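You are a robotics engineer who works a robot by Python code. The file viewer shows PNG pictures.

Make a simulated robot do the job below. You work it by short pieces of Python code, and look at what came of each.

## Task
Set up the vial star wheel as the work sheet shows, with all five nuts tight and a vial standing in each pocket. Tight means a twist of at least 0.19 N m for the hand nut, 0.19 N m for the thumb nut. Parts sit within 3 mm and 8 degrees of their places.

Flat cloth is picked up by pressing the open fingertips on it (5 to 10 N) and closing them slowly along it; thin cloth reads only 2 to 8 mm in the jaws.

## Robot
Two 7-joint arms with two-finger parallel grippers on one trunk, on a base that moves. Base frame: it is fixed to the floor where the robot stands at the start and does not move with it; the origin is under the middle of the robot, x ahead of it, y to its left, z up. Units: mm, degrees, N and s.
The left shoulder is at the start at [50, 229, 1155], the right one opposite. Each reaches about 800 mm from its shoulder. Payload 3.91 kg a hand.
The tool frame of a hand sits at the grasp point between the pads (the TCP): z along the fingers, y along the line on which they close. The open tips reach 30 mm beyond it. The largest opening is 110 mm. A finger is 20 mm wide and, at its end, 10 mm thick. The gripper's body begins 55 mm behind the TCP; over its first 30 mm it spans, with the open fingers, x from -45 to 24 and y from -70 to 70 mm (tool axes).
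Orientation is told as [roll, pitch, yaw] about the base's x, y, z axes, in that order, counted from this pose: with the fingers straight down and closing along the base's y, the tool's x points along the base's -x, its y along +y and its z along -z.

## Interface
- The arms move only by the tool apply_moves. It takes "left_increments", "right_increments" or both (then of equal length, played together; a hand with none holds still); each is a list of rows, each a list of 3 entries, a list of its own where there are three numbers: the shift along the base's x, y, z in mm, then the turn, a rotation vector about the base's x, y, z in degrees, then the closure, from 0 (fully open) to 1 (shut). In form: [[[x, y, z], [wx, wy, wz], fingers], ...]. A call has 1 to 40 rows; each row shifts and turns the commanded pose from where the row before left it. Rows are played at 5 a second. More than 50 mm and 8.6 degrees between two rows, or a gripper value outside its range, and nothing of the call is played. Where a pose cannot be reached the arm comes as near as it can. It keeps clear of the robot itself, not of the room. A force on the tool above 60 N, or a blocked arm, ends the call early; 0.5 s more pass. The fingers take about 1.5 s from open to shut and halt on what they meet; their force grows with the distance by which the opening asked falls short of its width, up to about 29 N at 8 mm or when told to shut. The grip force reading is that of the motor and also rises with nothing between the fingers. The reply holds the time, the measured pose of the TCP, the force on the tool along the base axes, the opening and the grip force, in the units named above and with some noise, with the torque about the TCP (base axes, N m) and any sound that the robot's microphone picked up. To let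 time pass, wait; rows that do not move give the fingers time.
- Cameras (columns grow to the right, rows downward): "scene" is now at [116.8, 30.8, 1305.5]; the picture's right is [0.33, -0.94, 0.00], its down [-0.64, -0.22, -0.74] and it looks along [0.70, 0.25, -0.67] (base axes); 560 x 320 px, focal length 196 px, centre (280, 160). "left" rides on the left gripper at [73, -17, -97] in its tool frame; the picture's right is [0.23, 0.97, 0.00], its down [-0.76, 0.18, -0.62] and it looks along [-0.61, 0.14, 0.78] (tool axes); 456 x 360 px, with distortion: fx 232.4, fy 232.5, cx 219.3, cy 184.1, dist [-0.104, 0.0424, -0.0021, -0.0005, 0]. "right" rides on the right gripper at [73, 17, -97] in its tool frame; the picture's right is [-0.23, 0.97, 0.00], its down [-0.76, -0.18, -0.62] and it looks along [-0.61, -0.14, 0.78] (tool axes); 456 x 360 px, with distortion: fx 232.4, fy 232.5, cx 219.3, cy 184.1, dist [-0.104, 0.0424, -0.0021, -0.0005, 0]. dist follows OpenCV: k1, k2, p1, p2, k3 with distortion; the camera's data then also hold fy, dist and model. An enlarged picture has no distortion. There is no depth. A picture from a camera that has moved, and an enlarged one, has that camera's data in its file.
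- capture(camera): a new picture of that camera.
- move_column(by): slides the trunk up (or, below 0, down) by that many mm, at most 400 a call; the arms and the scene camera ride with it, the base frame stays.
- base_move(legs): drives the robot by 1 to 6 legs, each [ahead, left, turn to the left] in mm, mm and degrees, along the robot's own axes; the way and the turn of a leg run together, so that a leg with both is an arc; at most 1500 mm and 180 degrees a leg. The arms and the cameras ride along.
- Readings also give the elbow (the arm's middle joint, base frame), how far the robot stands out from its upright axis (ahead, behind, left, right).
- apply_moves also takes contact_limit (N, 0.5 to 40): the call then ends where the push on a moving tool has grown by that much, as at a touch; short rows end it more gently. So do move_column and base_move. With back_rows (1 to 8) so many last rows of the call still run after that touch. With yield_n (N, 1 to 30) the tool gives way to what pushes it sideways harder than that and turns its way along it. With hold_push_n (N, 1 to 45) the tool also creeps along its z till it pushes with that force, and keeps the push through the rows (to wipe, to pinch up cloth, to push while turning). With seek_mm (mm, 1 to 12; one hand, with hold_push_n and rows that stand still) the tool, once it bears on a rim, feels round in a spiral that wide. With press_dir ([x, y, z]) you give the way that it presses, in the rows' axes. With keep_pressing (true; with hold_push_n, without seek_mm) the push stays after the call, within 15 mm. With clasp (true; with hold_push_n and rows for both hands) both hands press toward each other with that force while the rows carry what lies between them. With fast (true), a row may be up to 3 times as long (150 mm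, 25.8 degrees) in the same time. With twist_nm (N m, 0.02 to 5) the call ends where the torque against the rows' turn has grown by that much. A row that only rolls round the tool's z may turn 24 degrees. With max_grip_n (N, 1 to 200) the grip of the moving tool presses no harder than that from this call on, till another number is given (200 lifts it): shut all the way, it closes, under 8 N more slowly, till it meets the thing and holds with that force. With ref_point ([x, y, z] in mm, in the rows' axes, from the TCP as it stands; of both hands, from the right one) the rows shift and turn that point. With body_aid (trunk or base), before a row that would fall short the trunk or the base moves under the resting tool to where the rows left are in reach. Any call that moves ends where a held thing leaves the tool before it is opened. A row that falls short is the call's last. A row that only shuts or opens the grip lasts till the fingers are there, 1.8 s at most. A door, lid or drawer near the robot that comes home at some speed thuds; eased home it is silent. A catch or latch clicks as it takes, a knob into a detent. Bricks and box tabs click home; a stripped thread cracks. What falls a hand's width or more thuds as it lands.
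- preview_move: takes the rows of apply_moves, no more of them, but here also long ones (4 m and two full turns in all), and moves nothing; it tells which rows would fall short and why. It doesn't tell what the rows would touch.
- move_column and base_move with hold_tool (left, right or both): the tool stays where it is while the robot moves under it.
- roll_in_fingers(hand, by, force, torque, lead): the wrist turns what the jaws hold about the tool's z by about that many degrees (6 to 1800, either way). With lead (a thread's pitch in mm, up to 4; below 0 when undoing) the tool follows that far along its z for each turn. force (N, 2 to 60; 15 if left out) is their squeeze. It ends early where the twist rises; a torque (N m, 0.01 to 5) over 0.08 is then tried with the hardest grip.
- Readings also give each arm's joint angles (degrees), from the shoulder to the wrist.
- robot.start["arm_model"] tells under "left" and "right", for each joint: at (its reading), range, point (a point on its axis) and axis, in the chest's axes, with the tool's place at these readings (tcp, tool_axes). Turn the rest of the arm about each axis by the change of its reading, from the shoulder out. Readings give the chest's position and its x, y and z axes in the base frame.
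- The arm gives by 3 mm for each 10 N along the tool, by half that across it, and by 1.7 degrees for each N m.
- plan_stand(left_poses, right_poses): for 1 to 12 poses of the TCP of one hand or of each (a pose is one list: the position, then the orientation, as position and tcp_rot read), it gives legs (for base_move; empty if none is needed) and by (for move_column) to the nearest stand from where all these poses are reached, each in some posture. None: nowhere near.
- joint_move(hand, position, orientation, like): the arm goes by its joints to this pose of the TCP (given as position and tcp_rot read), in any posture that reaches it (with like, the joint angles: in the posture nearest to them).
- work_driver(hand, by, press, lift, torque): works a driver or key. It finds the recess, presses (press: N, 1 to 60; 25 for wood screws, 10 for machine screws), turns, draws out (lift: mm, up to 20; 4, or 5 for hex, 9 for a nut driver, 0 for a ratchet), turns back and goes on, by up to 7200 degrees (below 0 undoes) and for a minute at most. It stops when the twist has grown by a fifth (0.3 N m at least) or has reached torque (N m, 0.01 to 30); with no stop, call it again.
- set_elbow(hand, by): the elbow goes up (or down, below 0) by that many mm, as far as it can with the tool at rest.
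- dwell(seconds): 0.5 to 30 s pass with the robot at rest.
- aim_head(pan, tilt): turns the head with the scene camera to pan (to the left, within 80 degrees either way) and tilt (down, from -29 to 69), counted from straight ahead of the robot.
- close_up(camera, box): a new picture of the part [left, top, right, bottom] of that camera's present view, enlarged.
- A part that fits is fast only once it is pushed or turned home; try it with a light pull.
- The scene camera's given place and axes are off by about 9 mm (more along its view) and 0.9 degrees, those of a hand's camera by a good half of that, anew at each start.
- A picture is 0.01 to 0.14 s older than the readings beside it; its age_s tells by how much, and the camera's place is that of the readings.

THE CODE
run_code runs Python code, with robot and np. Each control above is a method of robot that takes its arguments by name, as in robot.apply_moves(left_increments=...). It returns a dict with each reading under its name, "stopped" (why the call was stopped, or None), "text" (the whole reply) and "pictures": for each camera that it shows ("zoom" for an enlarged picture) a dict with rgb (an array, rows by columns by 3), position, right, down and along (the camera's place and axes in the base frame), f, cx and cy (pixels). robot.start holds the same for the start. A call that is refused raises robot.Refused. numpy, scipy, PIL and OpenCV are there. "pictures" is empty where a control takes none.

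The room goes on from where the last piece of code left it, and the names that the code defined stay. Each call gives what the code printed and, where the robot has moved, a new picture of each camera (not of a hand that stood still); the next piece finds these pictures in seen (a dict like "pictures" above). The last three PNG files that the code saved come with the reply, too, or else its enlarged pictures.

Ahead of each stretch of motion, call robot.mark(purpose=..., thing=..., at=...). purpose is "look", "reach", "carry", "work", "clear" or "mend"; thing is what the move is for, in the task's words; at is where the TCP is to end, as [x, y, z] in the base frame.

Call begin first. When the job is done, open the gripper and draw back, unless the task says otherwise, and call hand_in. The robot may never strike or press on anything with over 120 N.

Request:
begin()

```text
The code runs in /workdir/runs/start0.
clock: 0.0
left_position: [267.4, 319.3, 1210.0]
left_tcp_rot: [0.0, 0.0, 0.0]
left_force: [0.2, -0.1, -0.2]
left_ft_torque: [0.0, 0.0, 0.01]
left_width: 109.9
left_finger_force: 0.1
left_joint angles: [10.3, 118.9, 27.3, 120.1, -44.8, 103.9, -139.4]
left_elbow: [40.0, 497.6, 1314.6]
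right_position: [350.3, 28.1, 1202.8]
right_tcp_rot: [-0.1, 0.0, 0.0]
right_force: [-0.9, 0.1, -0.2]
right_ft_torque: [0.0, -0.02, 0.02]
right_width: 110.2
right_finger_force: 0.0
right_joint angles: [108.2, 5.5, -65.7, 89.2, -70.3, 115.0, -87.9]
right_elbow: [342.0, -239.1, 1261.8]
trunk travel left (down, up): [-375.0, 128.0]
robot x, y, heading: [-0.5, -2.2, 0.0]
stands out: [410.0, 295.0, 570.0, 302.0]
chest position: [0.6, -0.3, 1154.9]
chest axes: [[1.0, 0.0, 0.0], [0.0, 1.0, 0.0], [0.0, 0.0, 1.0]]
head pan, tilt: [19.4, 42.4]
at 0 s; pictures: scene, right, left
```

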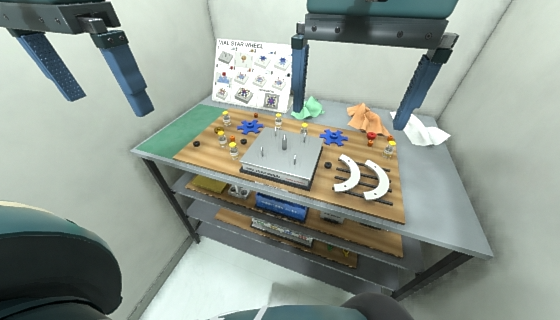

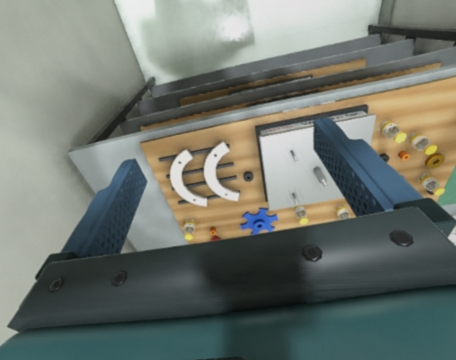

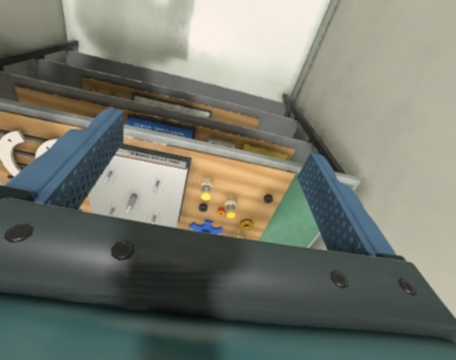

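```python
from PIL import Image
import cv2
def save(p,name,scale=1):
    im=Image.fromarray(np.asarray(p['rgb']).astype(np.uint8))
    if scale!=1: im=im.resize((int(im.width*scale),int(im.height*scale)),Image.LANCZOS)
    im.save(name)
r=robot.close_up(camera='scene',box=[205,32,300,116])
print(r['text']); print(r['pictures'].keys()); z=r['pictures']['zoom']; print(z['rgb'].shape,{k:v for k,v in z.items() if k!='rgb'})
save(z,'sheet.png',2)
r=robot.close_up(camera='scene',box=[180,100,310,190]); save(r['pictures']['zoom'],'a.png',2)
r=robot.close_up(camera='scene',box=[290,110,420,210]); save(r['pictures']['zoom'],'b.png',2)
print({k:v for k,v in robot.start['pictures']['scene'].items() if k!='rgb'})
print({k:v for k,v in robot.start['pictures']['right'].items() if k!='rgb'})
print(robot.start.keys())
print(robot.start['arm_model'])
```

```text
3.81 times; it has an f, cx and cy of its own
dict_keys(['zoom'])
(320, 560, 3) {'position': array([ 116.8,   30.8, 1305.5]), 'right': array([ 0.3319, -0.9433,  0.    ]), 'down': array([-0.6362, -0.2239, -0.7384]), 'along': array([ 0.6965,  0.2451, -0.6744]), 'f': 745.2, 'cx': 384.8, 'cy': 487.6, 'age_s': 0.039}
{'position': array([ 116.8,   30.8, 1305.5]), 'right': array([ 0.3319, -0.9433,  0.    ]), 'down': array([-0.6362, -0.2239, -0.7384]), 'along': array([ 0.6965,  0.2451, -0.6744]), 'f': 195.6, 'cx': 280.0, 'cy': 160.0, 'age_s': 0.039}
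{'position': array([ 277.6,   45. , 1299.1]), 'right': array([2.268e-01, 9.739e-01, 8.000e-04]), 'down': array([ 0.7623, -0.178 ,  0.6223]), 'along': array([ 0.6062, -0.1405, -0.7828]), 'f': 232.4, 'cx': 219.3, 'cy': 184.1, 'fy': 232.5, 'dist': array([-0.104 ,  0.0424, -0.0021, -0.0005,  0.    ]), 'model': 'radial', 'age_s': 0.017}
dict_keys(['stopped', 'text', 'clock', 'left_position', 'left_tcp_rot', 'left_force', 'left_ft_torque', 'left_width', 'left_finger_force', 'left_joint angles', 'left_elbow', 'right_position', 'right_tcp_rot', 'right_force', 'right_ft_torque', 'right_width', 'right_finger_force', 'right_joint angles', 'right_elbow', 'trunk travel left (down, up)', 'robot x, y, heading', 'stands out', 'chest position', 'chest axes', 'head pan, tilt', 'pictures', 'arm_model'])
{'left': {'at': [10.28, 118.89, 27.29, 120.14, -44.79, 103.88, -139.43], 'range': [[-66.0, 170.0], [-23.0, 147.0], [-147.0, 147.0], [2.0, 144.0], [-164.0, 164.0], [-115.0, 115.0], [-172.0, 172.0]], 'point': [[50.0, 164.6, 0.0], [50.0, 229.0, 0.0], [42.0, 310.4, 44.2], [39.3, 496.0, 158.5], [116.7, 448.3, 195.3], [267.2, 319.6, 244.2], [267.2, 319.6, 189.2]], 'axis': [[0.0, -1.0, 0.0], [0.984, 0.0, 0.1784], [0.0862, -0.8755, -0.4754], [0.5899, 0.4294, -0.6838], [-0.7376, 0.6311, -0.24], [0.6501, 0.7598, 0.0001], [-0.0002, 0.0, 1.0]], 'slides': [False, False, False, False, False, False, False], 'tcp': [267.2, 319.6, 54.2], 'tool_axes': [[-1.0, -0.0003, -0.0002], [-0.0003, 1.0, 0.0], [0.0002, 0.0, -1.0]]}, 'right': {'at': [108.24, 5.48, -65.67, 89.22, -70.29, 114.97, -87.88], 'range': [[-66.0, 170.0], [-23.0, 147.0], [-147.0, 147.0], [2.0, 144.0], [-164.0, 164.0], [-115.0, 115.0], [-172.0, 172.0]], 'point': [[50.0, -164.6, 0.0], [50.0, -229.0, 0.0], [137.9, -237.9, 29.0], [342.1, -240.5, 105.0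], [357.9, -155.7, 151.7], [351.0, 29.1, 237.9], [351.0, 29.1, 182.9]], 'axis': [[0.0, -1.0, 0.0], [0.313, 0.0, -0.9497], [0.9454, -0.0955, 0.3116], [-0.3226, -0.4101, 0.8531], [-0.0335, 0.9056, 0.4227], [-0.9993, -0.0368, -0.0003], [0.0002, 0.0006, -1.0]], 'slides': [False, False, False, False, False, False, False], 'tcp': [351.1, 29.2, 47.9], 'tool_axes': [[-1.0, 0.0001, -0.0002], [0.0001, 1.0, 0.0006], [0.0002, 0.0006, -1.0]]}}
at 0 s; pictures: sheet.png, a.png, b.png
```

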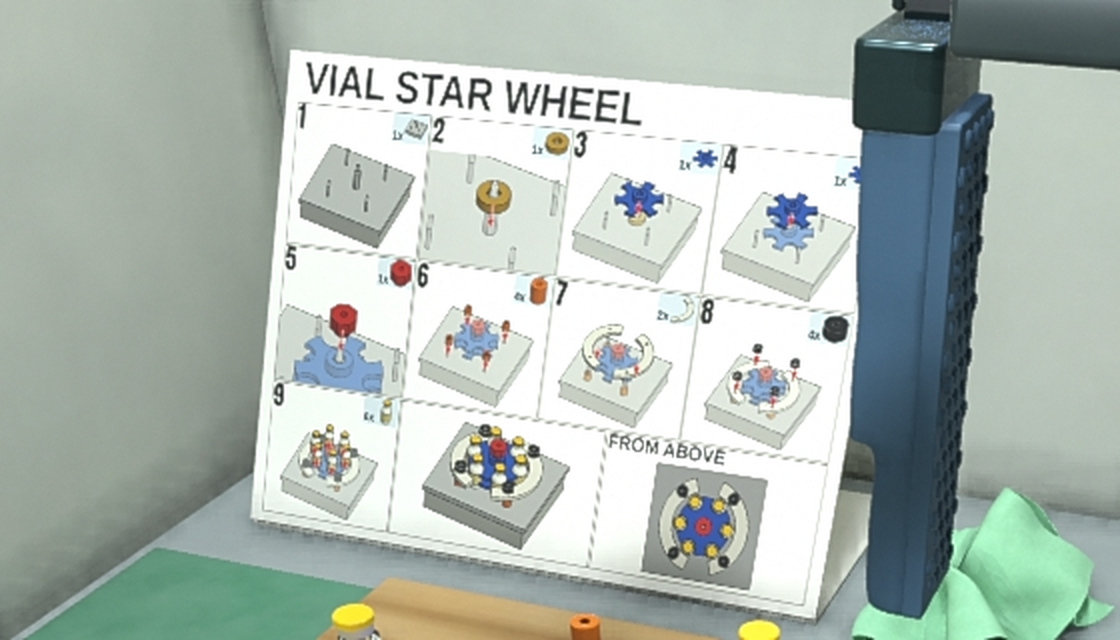

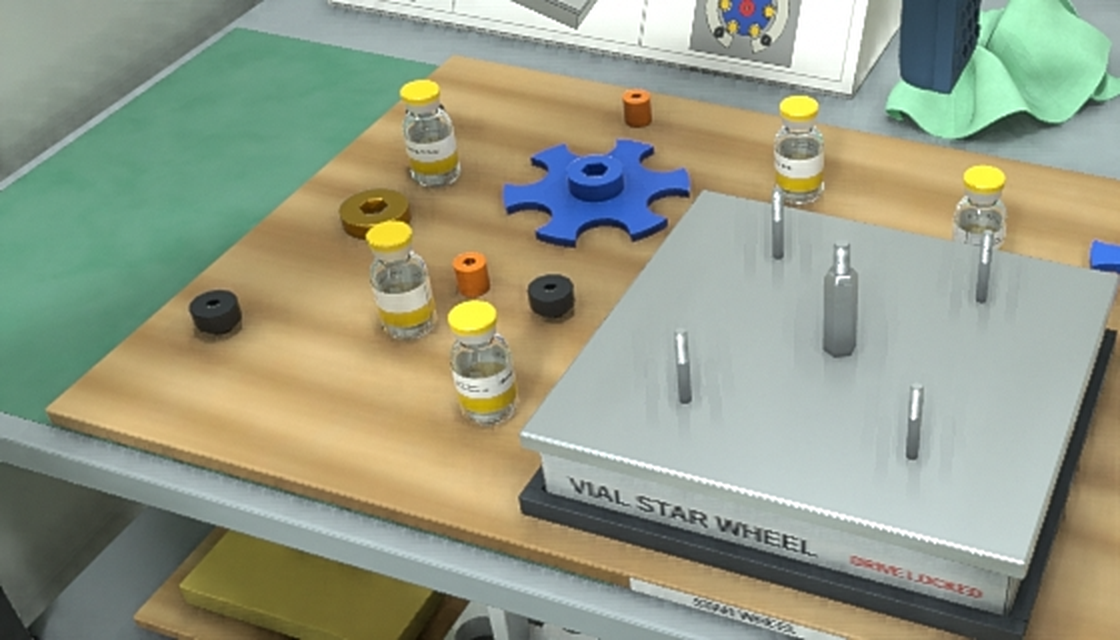

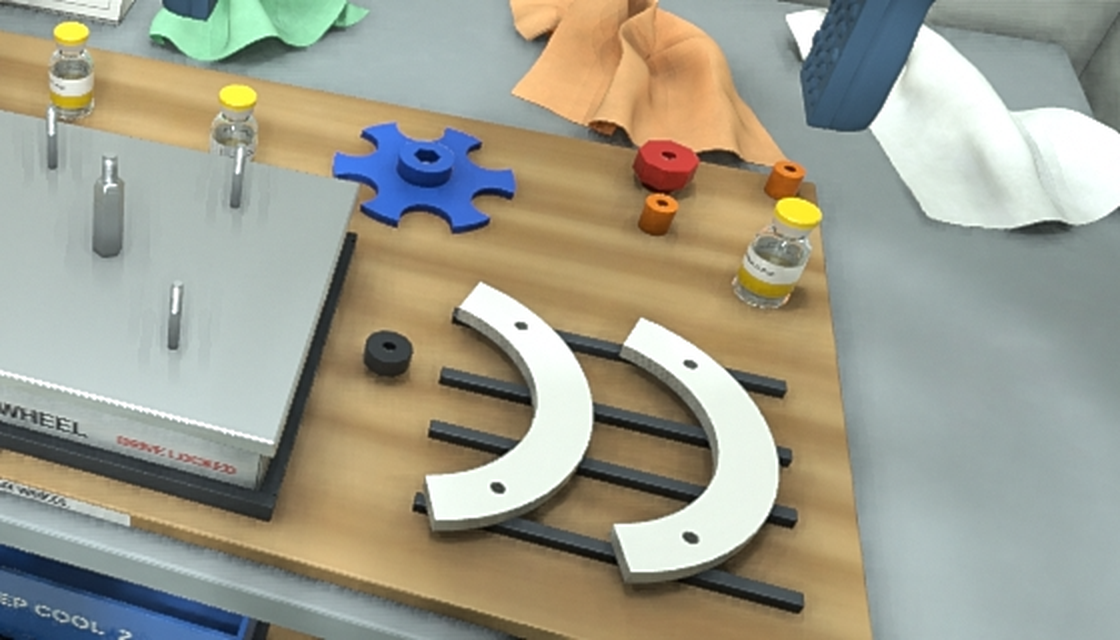

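```python
def zoom(cam,box,name=None,s=2):
    r=robot.close_up(camera=cam,box=[float(b) for b in box]); z=r['pictures']['zoom']
    if name: save(z,name,s)
    return z
z=zoom('scene',[212,45,298,78],'s1.png',3)
z=zoom('scene',[212,64,298,98],'s2.png',3)
z=zoom('scene',[210,84,296,114],'s3.png',3)
print(z['f'])
```

```text
1273.8
at 0 s; pictures: s1.png, s2.png, s3.png
```

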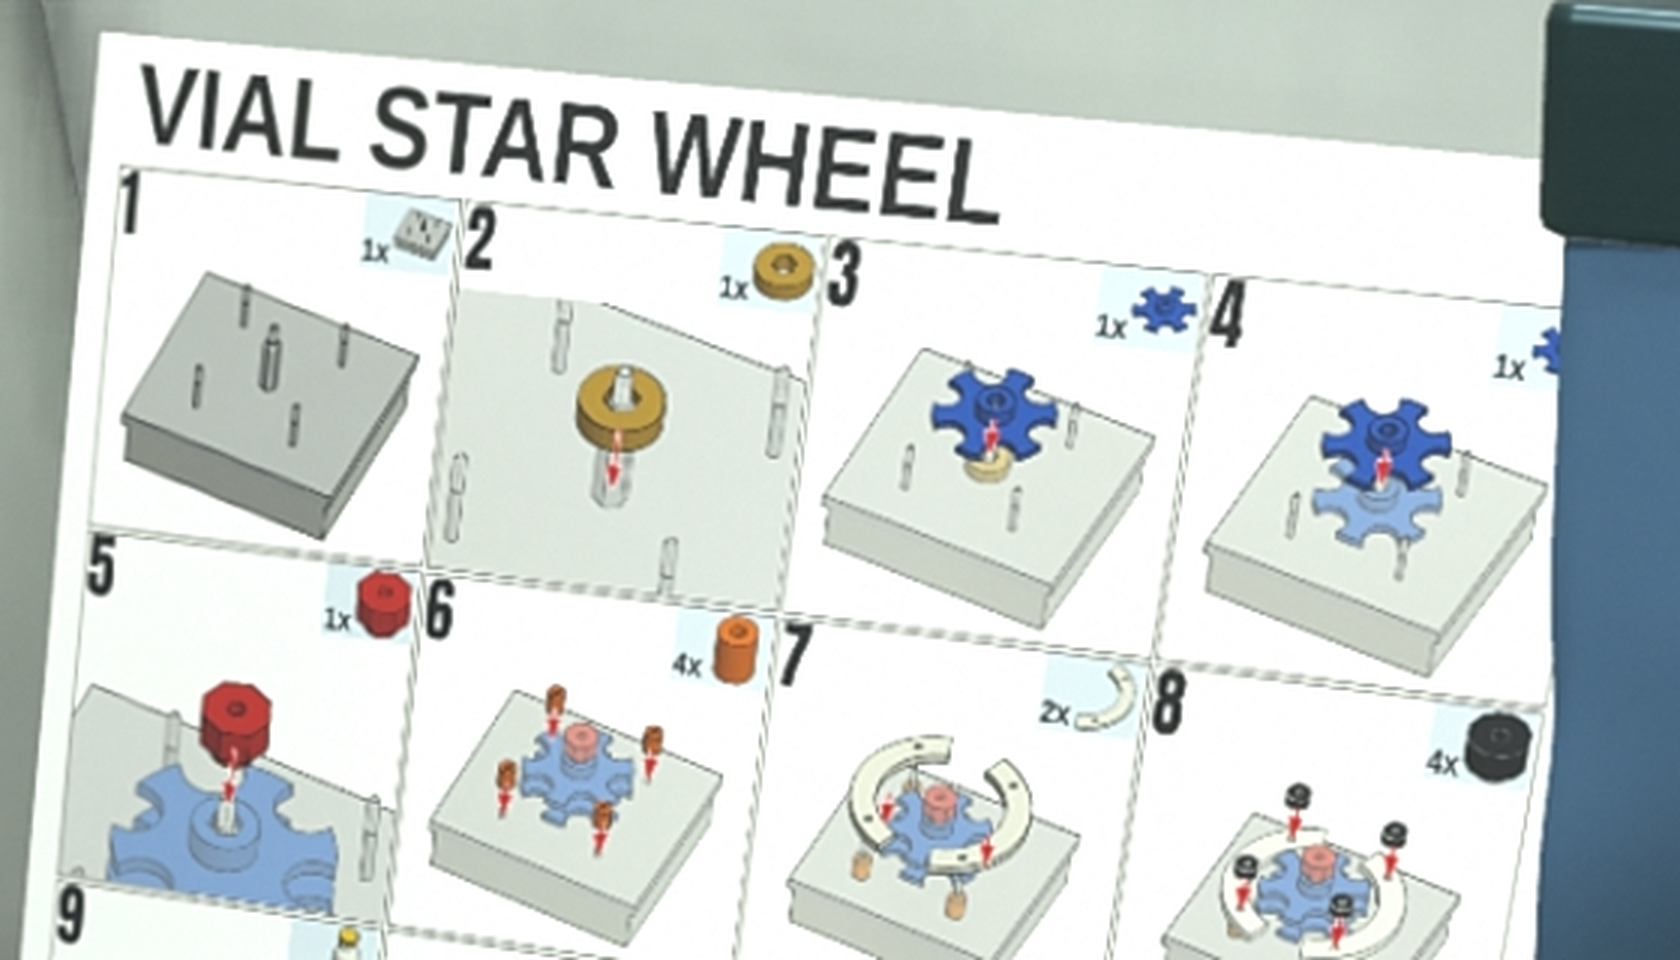

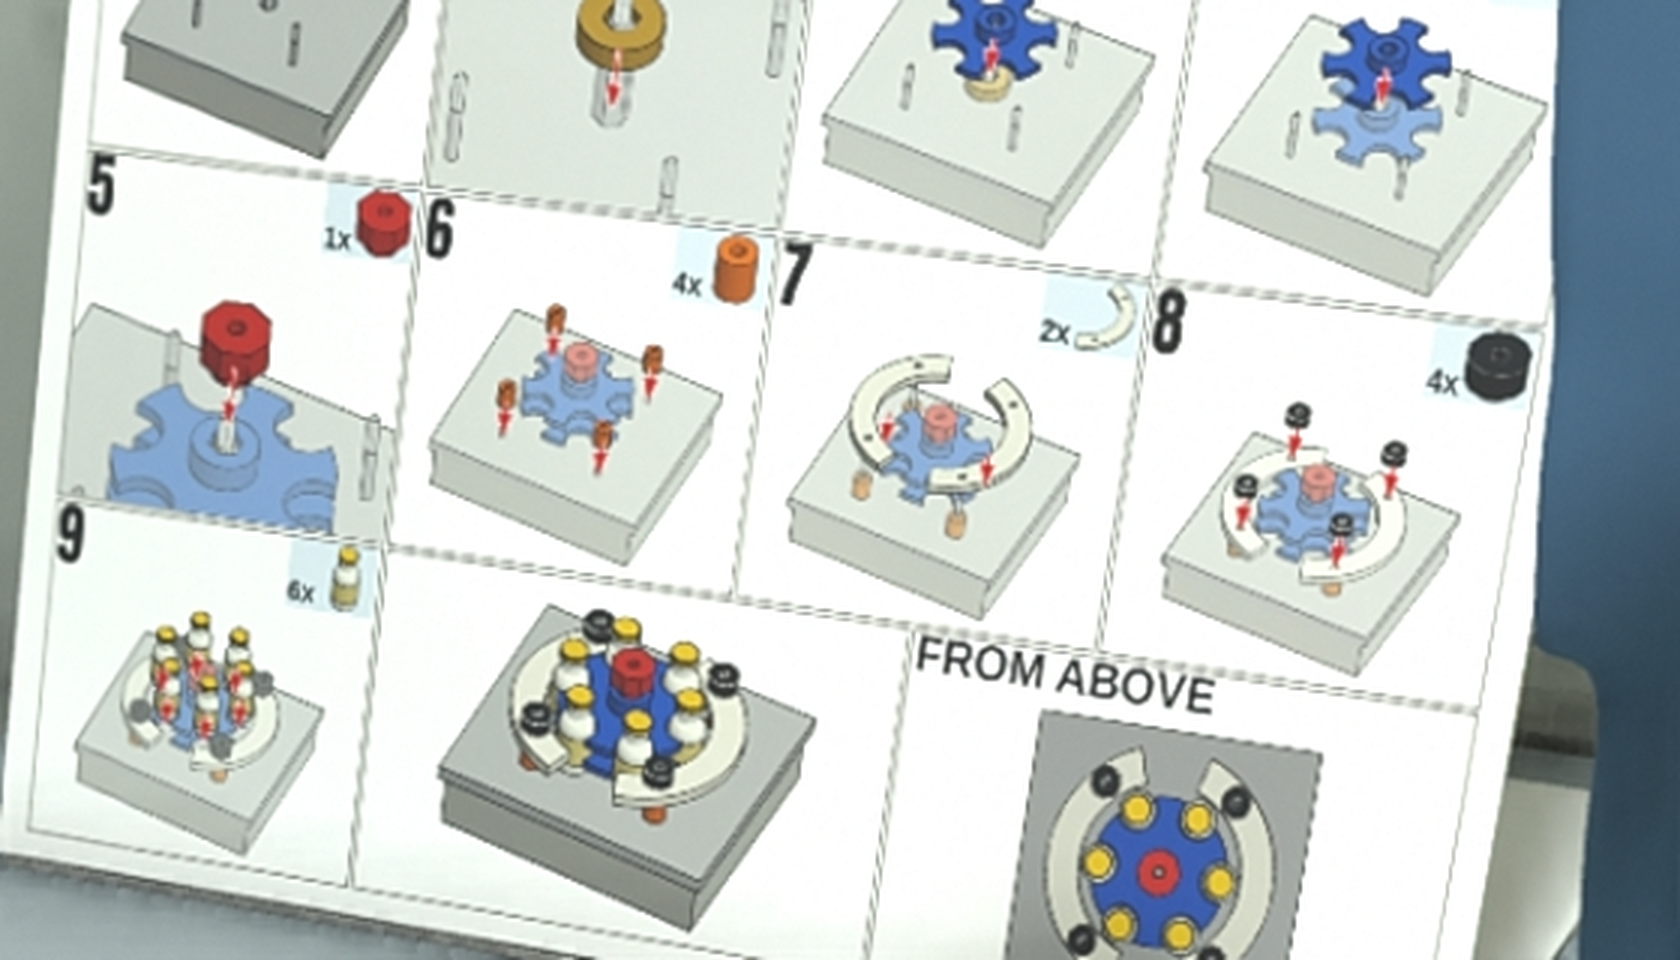

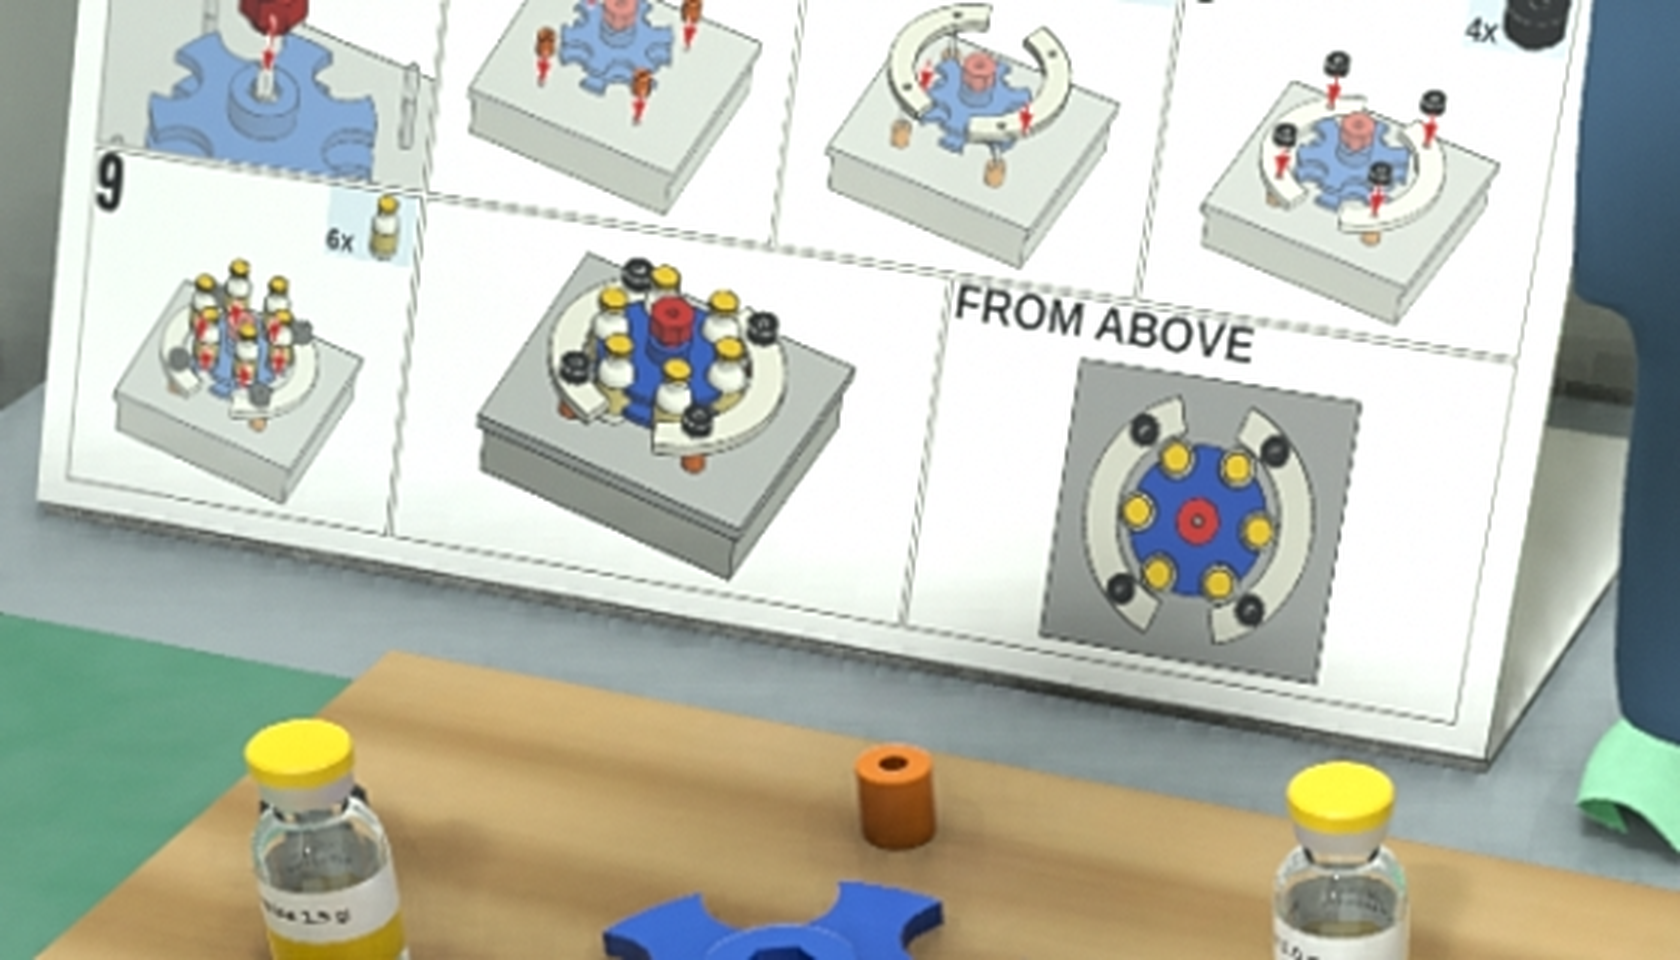

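```python
ZR=zoom('right',[150,100,450,260],'r.png',3)
ZL=zoom('left',[80,130,300,260],'l.png',3)
ZS=zoom('scene',[180,100,410,215],'s.png',3)
for z in (ZR,ZL,ZS): print(z['rgb'].shape,{k:v for k,v in z.items() if k!='rgb'})
```

```text
(360, 456, 3) {'position': array([ 277.6,   45. , 1299.1]), 'right': array([2.268e-01, 9.739e-01, 8.000e-04]), 'down': array([ 0.7623, -0.178 ,  0.6223]), 'along': array([ 0.6062, -0.1405, -0.7828]), 'f': 333.2, 'cx': 101.4, 'cy': 184.9, 'age_s': 0.017}
(360, 456, 3) {'position': array([ 194.1,  302.2, 1307. ]), 'right': array([-0.227 ,  0.9739, -0.001 ]), 'down': array([0.7606, 0.1779, 0.6243]), 'along': array([ 0.6082,  0.1409, -0.7811]), 'f': 464.4, 'cx': 290.6, 'cy': 156.0, 'age_s': 0.037}
(320, 560, 3) {'position': array([ 116.8,   30.8, 1305.5]), 'right': array([ 0.3319, -0.9433,  0.    ]), 'down': array([-0.6362, -0.2239, -0.7384]), 'along': array([ 0.6965,  0.2451, -0.6744]), 'f': 476.3, 'cx': 243.5, 'cy': 166.1, 'age_s': 0.039}
at 0 s; pictures: r.png, l.png, s.png
```

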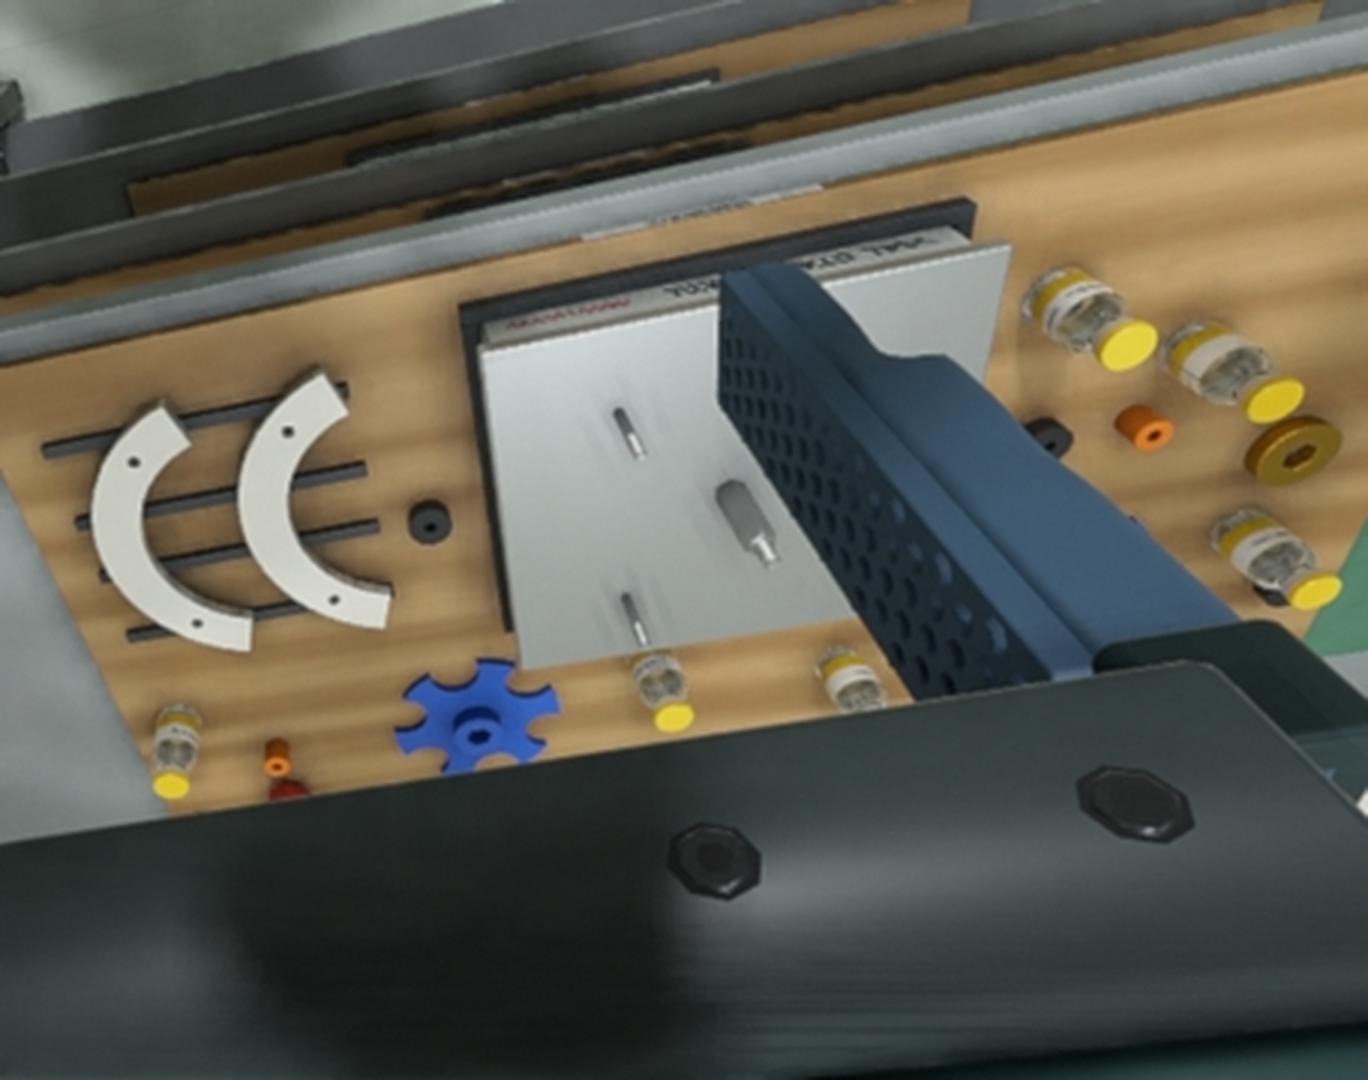

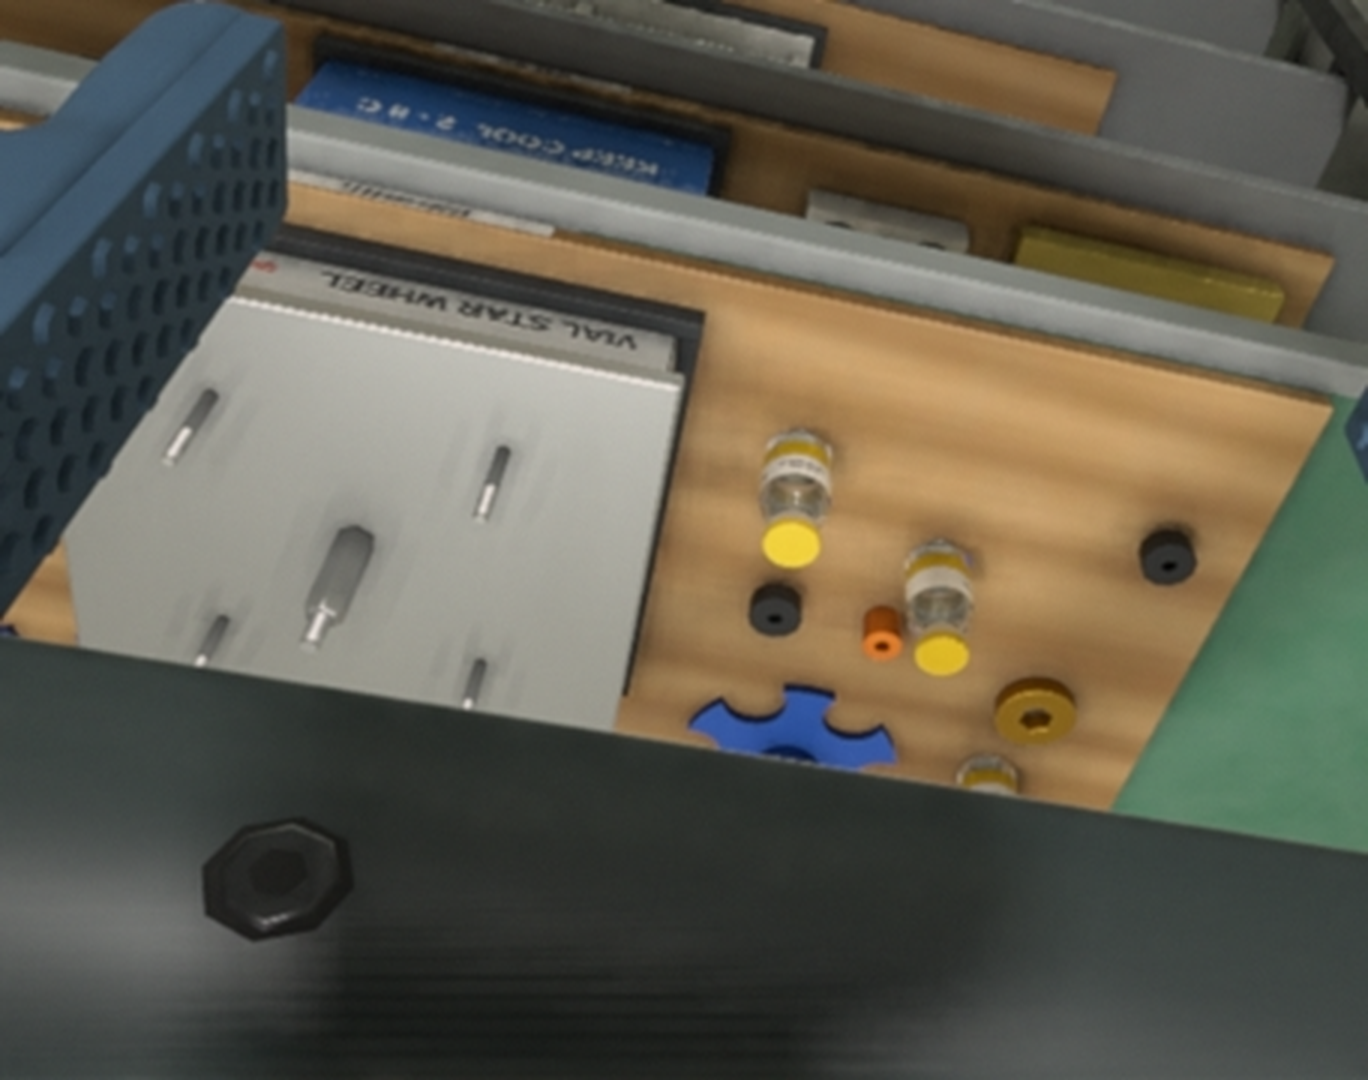

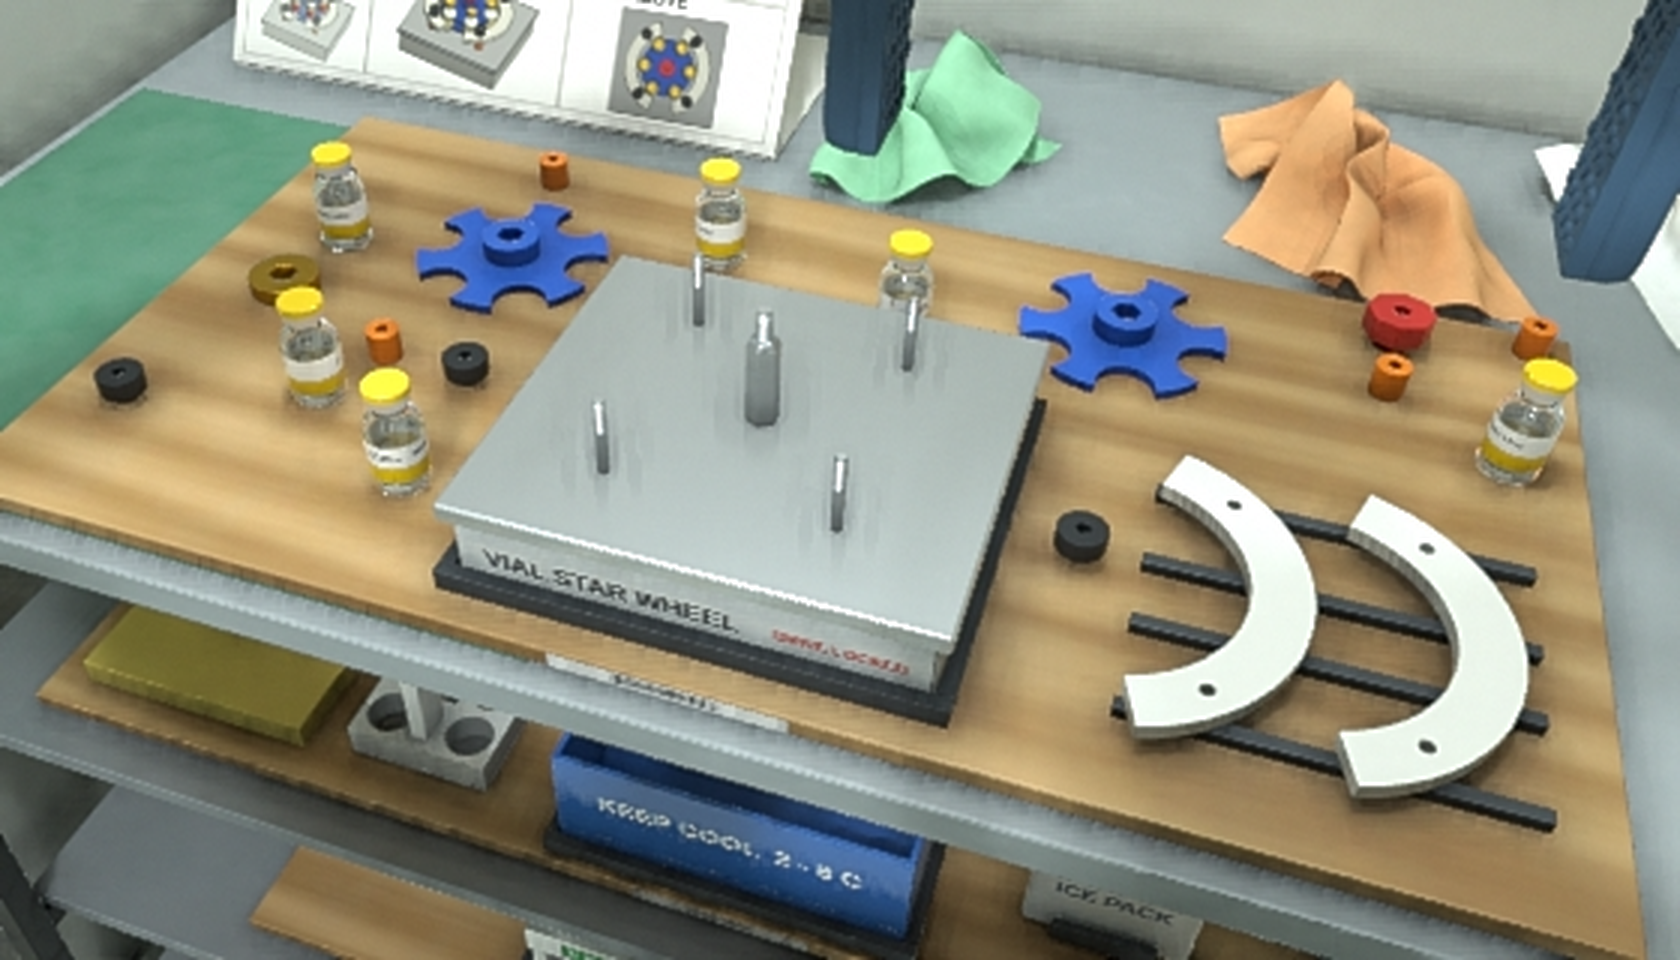

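```python
def ray(z,u,v,s=1):
    u=u/s; v=v/s
    d=np.array(z['along'])+np.array(z['right'])*(u-z['cx'])/z['f']+np.array(z['down'])*(v-z['cy'])/z['f']
    return np.array(z['position'],float), d/np.linalg.norm(d)
def tri(rays):
    A=np.zeros((3,3));b=np.zeros(3)
    for o,d in rays:
        M=np.eye(3)-np.outer(d,d);A+=M;b+=M@o
    p=np.linalg.solve(A,b)
    return p,[round(float(np.linalg.norm(np.cross(p-o,d))),1) for o,d in rays]
def onz(z,u,v,h,s=1):
    o,d=ray(z,u,v,s); return o+d*(h-o[2])/d[2]
def proj(z,p,s=1):
    q=np.array(p)-z['position']; a=q@z['along']
    return np.array([z['cx']+z['f']*(q@z['right'])/a, z['cy']+z['f']*(q@z['down'])/a])*s
np.set_printoptions(precision=1,suppress=True,linewidth=160)
pts={
'shaft_top':dict(S=(765,315),R=(770,562),L=(310,644)),
'studFR_top':dict(S=(841,458),R=(641,455),L=(169,461)),
'studFR_bot':dict(S=(837,527),R=(620,412),L=(211,394)),
'studFL_top':dict(S=(600,403),L=(481,516)),
'studFL_bot':dict(S=(603,469),L=(503,451)),
'studBR_bot':dict(S=(908,367),R=(627,597),L=(221,620)),
'studBL_bot':dict(S=(699,321),L=(479,663)),
'plateFL':dict(S=(436,505),R=(1010,246),L=(682,379)),
'plateFR':dict(S=(950,638),R=(481,349)),
'plateBR':dict(S=(1048,345),R=(521,668)),
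'vial1':dict(S=(385,383),R=(1128,345),L=(791,543)),
'vial2':dict(S=(299,299),R=(1274,399),L=(942,654)),
'vial3':dict(S=(331,152),R=(1315,591)),
'vial5':dict(S=(911,241),R=(674,716)),
'vial6':dict(S=(1550,374),R=(171,785)),
'ring':dict(S=(284,272),R=(1298,457),L=(1036,719)),
'sp1':dict(S=(382,327),R=(1153,434),L=(882,646)),
'tn1':dict(S=(120,367),L=(1168,565)),
'tn2':dict(S=(465,351),R=(1052,442),L=(775,618)),
'tn3':dict(S=(1083,526),R=(430,526)),
'wheelR':dict(S=(1125,311),R=(479,737)),
'sp3':dict(S=(1394,364),R=(277,766)),
'g1a':dict(S=(1207,689),R=(288,432)),
'g1b':dict(S=(1233,505),R=(334,600)),
'g2a':dict(S=(1427,746),R=(134,462)),
'g2b':dict(S=(1426,548),R=(197,623)),
'boardFL':dict(S=(-15,497),L=(1333,405)),
}
Z=dict(S=ZS,R=ZR,L=ZL)
for k,v in pts.items():
    p,e=tri([ray(Z[c],*uv,3) for c,uv in v.items()]); print(k,p,e)
```

```text
shaft_top [600.2 185.2 949.1] [0.1, 0.2, 0.2]
studFR_top [540.6 133.6 931.1] [0.6, 1.3, 1.2]
studFR_bot [541.1 133.6 892.3] [0.8, 2.1, 2.2]
studFL_top [542.5 239.2 929. ] [0.7, 0.7]
studFL_bot [540.9 239.5 893.3] [0.8, 0.8]
studBR_bot [655.4 132.2 895.8] [1.1, 1.8, 0.9]
studBL_bot [657.  237.5 895.2] [0.3, 0.3]
plateFL [501.  300.6 886.1] [2.0, 1.6, 3.3]
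plateFR [496.6  74.9 891.7] [0.7, 0.7]
plateBR [708.8  73.6 885.3] [0.8, 0.8]
vial1 [555.7 353.2 899.5] [1.7, 1.6, 0.5]
vial2 [601.2 426.6 899.7] [2.1, 2.5, 0.5]
vial3 [726.5 482.2 905.6] [2.1, 2.1]
vial5 [745.2 154.1 906.7] [0.8, 0.8]
vial6 [ 766.3 -158.6  884.1] [1.4, 1.4]
ring [682.7 498.2 850.4] [1.8, 2.3, 1.4]
sp1 [641.8 410.7 859.7] [1.6, 2.3, 0.8]
tn1 [564.4 519.5 862. ] [0.5, 0.5]
tn2 [634.4 359.2 861.3] [1.6, 2.0, 0.8]
tn3 [617.6  37.  855.1] [0.9, 0.9]
wheelR [806.5  42.6 848.3] [0.7, 0.7]
sp3 [808.6 -98.8 845.3] [1.1, 1.1]
g1a [546.9 -27.2 844.9] [1.2, 1.2]
g1b [669.  -28.1 843.2] [0.9, 0.9]
g2a [ 548.1 -114.1  842.1] [1.5, 1.5]
g2b [ 669.1 -114.8  842.4] [1.1, 1.1]
boardFL [512.5 590.8 793.6] [2.0, 2.0]
at 0 s; pictures: none, as the robot has not moved
```

```python
S0=robot.start['pictures']['scene']
for n,uv in dict(tFL=(131,151),tFR=(493,256)).items(): print(n,onz(S0,*uv,830))
for n,(uv,h) in dict(wheelL=((511,234),858),sp2=((554,159),860),vial4=((720,169),903),hnut=((1401,308),860),sp4=((1538,326),860),sp3=((1394,364),860),wheelR=((1125,311),858),vial6=((1550,374),903),ring=((284,272),850),tn1=((120,367),858),g2a=((1427,746),852),boardFR=((1645,955),836),boardBL=((365,118),836),boardBR=((1572,345),836)).items():
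    print(n,onz(ZS,*uv,h,3))
Lp=[[683,498,870,0,0,0],[600,185,930,0,0,0],[600,185,1010,0,0,0],[850,420,875,0,0,0],[564,520,875,0,0,0],[790,290,920,0,0,0]]
Rp=[[800,42,875,0,0,0],[600,185,1010,0,0,0],[830,-160,875,0,0,0],[600,-130,870,0,0,0],[542,133,950,0,0,0]]
try:
    r=robot.plan_stand(left_poses=Lp,right_poses=Rp); print(r['text'])
except Exception as e: print(e)
```

```text
tFL [468.  753.9 830. ]
tFR [ 458.8 -378.3  830. ]
wheelL [751.8 389.8 858. ]
sp2 [836.8 401.1 860. ]
vial4 [787.9 273.2 903. ]
hnut [841.4 -98.9 860. ]
sp4 [ 848.  -167.8  860. ]
sp3 [787.2 -95.8 860. ]
wheelR [792.   41.7 858. ]
vial6 [ 738.3 -151.5  903. ]
ring [683.5 500.9 850. ]
tn1 [569.2 524.2 858. ]
g2a [ 539.6 -112.5  852. ]
boardFR [ 480.7 -191.   836. ]
boardBL [884.  567.2 836. ]
boardBR [ 874.3 -195.1  836. ]
legs: None
by: None
at 0 s; pictures: scene
```

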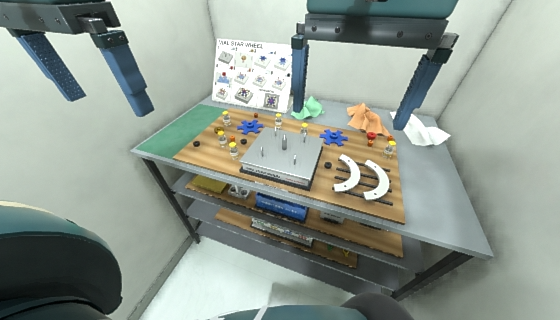

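```python
def ps(L=None,R=None):
    kw={}
    if L: kw['left_poses']=L
    if R: kw['right_poses']=R
    try:
        r=robot.plan_stand(**kw); return r['text'].replace('\n',' | ')
    except Exception as e: return 'ERR '+str(e)
print(ps(L=[[600,185,930,0,0,0]],R=[[600,185,930,0,0,0]]))
for x in (700,750,780,810,840,870):
    print(x,ps(L=[[x,400,875,0,0,0]]), '||', ps(L=[[x,400,875,0,0,0]],R=[[x,-40,875,0,0,0]]))
print(ps(R=[[848,-168,875,0,0,0]]))
print(ps(R=[[848,-168,875,0,-20,0]]))
```

```text
legs: [[150.0, 150.0, 0.0]] | by: 0.0
700 legs: [[150.0, 0.0, 0.0], [0.0, 0.0, -15.0]] | by: 0.0 || legs: [[150.0, 150.0, 0.0]] | by: -100.0
750 legs: [[150.0, 75.0, 0.0], [0.0, 0.0, -30.0]] | by: 0.0 || legs: [[150.0, 150.0, 0.0]] | by: -100.0
780 legs: [[150.0, 150.0, 0.0], [0.0, 0.0, -30.0]] | by: 0.0 || legs: None | by: None
810 legs: [[150.0, 150.0, 0.0], [0.0, 0.0, -60.0]] | by: 0.0 || legs: None | by: None
840 legs: [[150.0, 225.0, 0.0], [0.0, 0.0, -60.0]] | by: 0.0 || legs: None | by: None
870 legs: [[150.0, 300.0, 0.0], [0.0, 0.0, -60.0]] | by: -100.0 || legs: None | by: None
legs: [[150.0, -75.0, 0.0], [0.0, 0.0, 60.0]] | by: 0.0
legs: [[150.0, 0.0, 0.0], [0.0, 0.0, 30.0]] | by: 0.0
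at 0 s; pictures: scene
```

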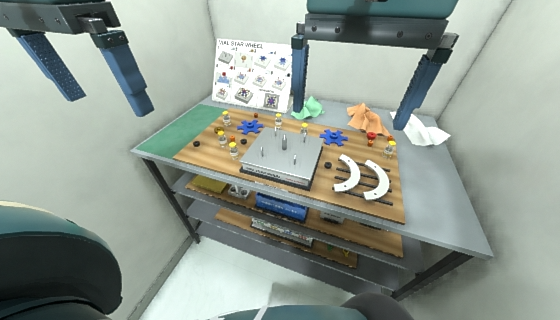

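```python
def undist_ray(p,u,v):
    K=np.array([[p['f'],0,p['cx']],[0,p.get('fy',p['f']),p['cy']],[0,0,1]])
    xy=cv2.undistortPoints(np.array([[[u,v]]],float),K,np.array(p.get('dist',np.zeros(5)),float)).ravel()
    d=np.array(p['along'])+np.array(p['right'])*xy[0]+np.array(p['down'])*xy[1]
    return np.array(p['position'],float),d/np.linalg.norm(d)
for c in ('right','left'):
    p=robot.start['pictures'][c]
    for u in (0,60,120,180,240,300,360):
        o,d=undist_ray(p,u,0); print(c,u,[ (o+d*(h-o[2])/d[2])[:2] for h in (100,300)])
P=np.array(robot.start['right_position'])
for x in (600,620,640,650,660,680):
    t=np.array([x,-229,965])-P
    r=robot.preview_move(right_increments=[[list(t),[0,0,0],0]])
    print(x,r['text'])
```

```text
right 0 [array([  45.1, -840.2]), array([  83.9, -692.5])]
right 60 [array([  95.1, -598.2]), array([ 125.6, -490.9])]
right 120 [array([ 154.6, -352.1]), array([ 175.1, -285.9])]
right 180 [array([ 215.1, -107.5]), array([225.5, -82.1])]
right 240 [array([272.3, 136.2]), array([273.2, 121. ])]
right 300 [array([326.3, 382.1]), array([318.2, 325.9])]
right 360 [array([380.5, 630.4]), array([363.3, 532.8])]
left 0 [array([ 381.9, -603.2]), array([ 350.8, -453.2])]
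left 60 [array([ 319.2, -361.8]), array([ 298.5, -251.8])]
left 120 [array([ 263.3, -112.8]), array([251.9, -44.1])]
left 180 [array([209.1, 135.2]), array([206.6, 162.9])]
left 240 [array([152.3, 380.8]), array([159.3, 367.8])]
left 300 [array([ 91.7, 626.7]), array([108.7, 572.9])]
left 360 [array([ 30.3, 874.6]), array([ 57.4, 779.8])]
600 every row is in reach
620 every row is in reach
640 every row is in reach
650 every row is in reach
660 every row is in reach
680 right hand would fall short: row 1 (row 1: joint 7 at its end (1 is at the shoulder); short by 27.0 mm and 0.0 degrees; no clear posture reaches the last pose from here; it does with the base 100.0 mm ahead and 0.0 to the left; it does with the tool turned by [21.0, -21.0, 0.0] degrees about the base axes; with body_aid the robot looks for a place from which the rows are in reach)
at 0 s; pictures: scene
```

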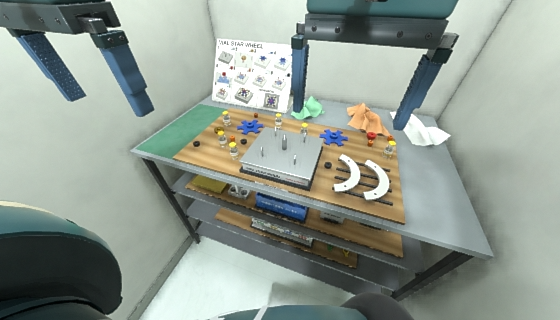

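```python
Z1=zoom('scene',[100,130,300,320],'a.png',3)
Z2=zoom('scene',[330,200,560,320],'b.png',2)
Z3=zoom('left',[200,0,456,200],'c.png',2)
```

```text
at 0 s; pictures: a.png, b.png, c.png
```

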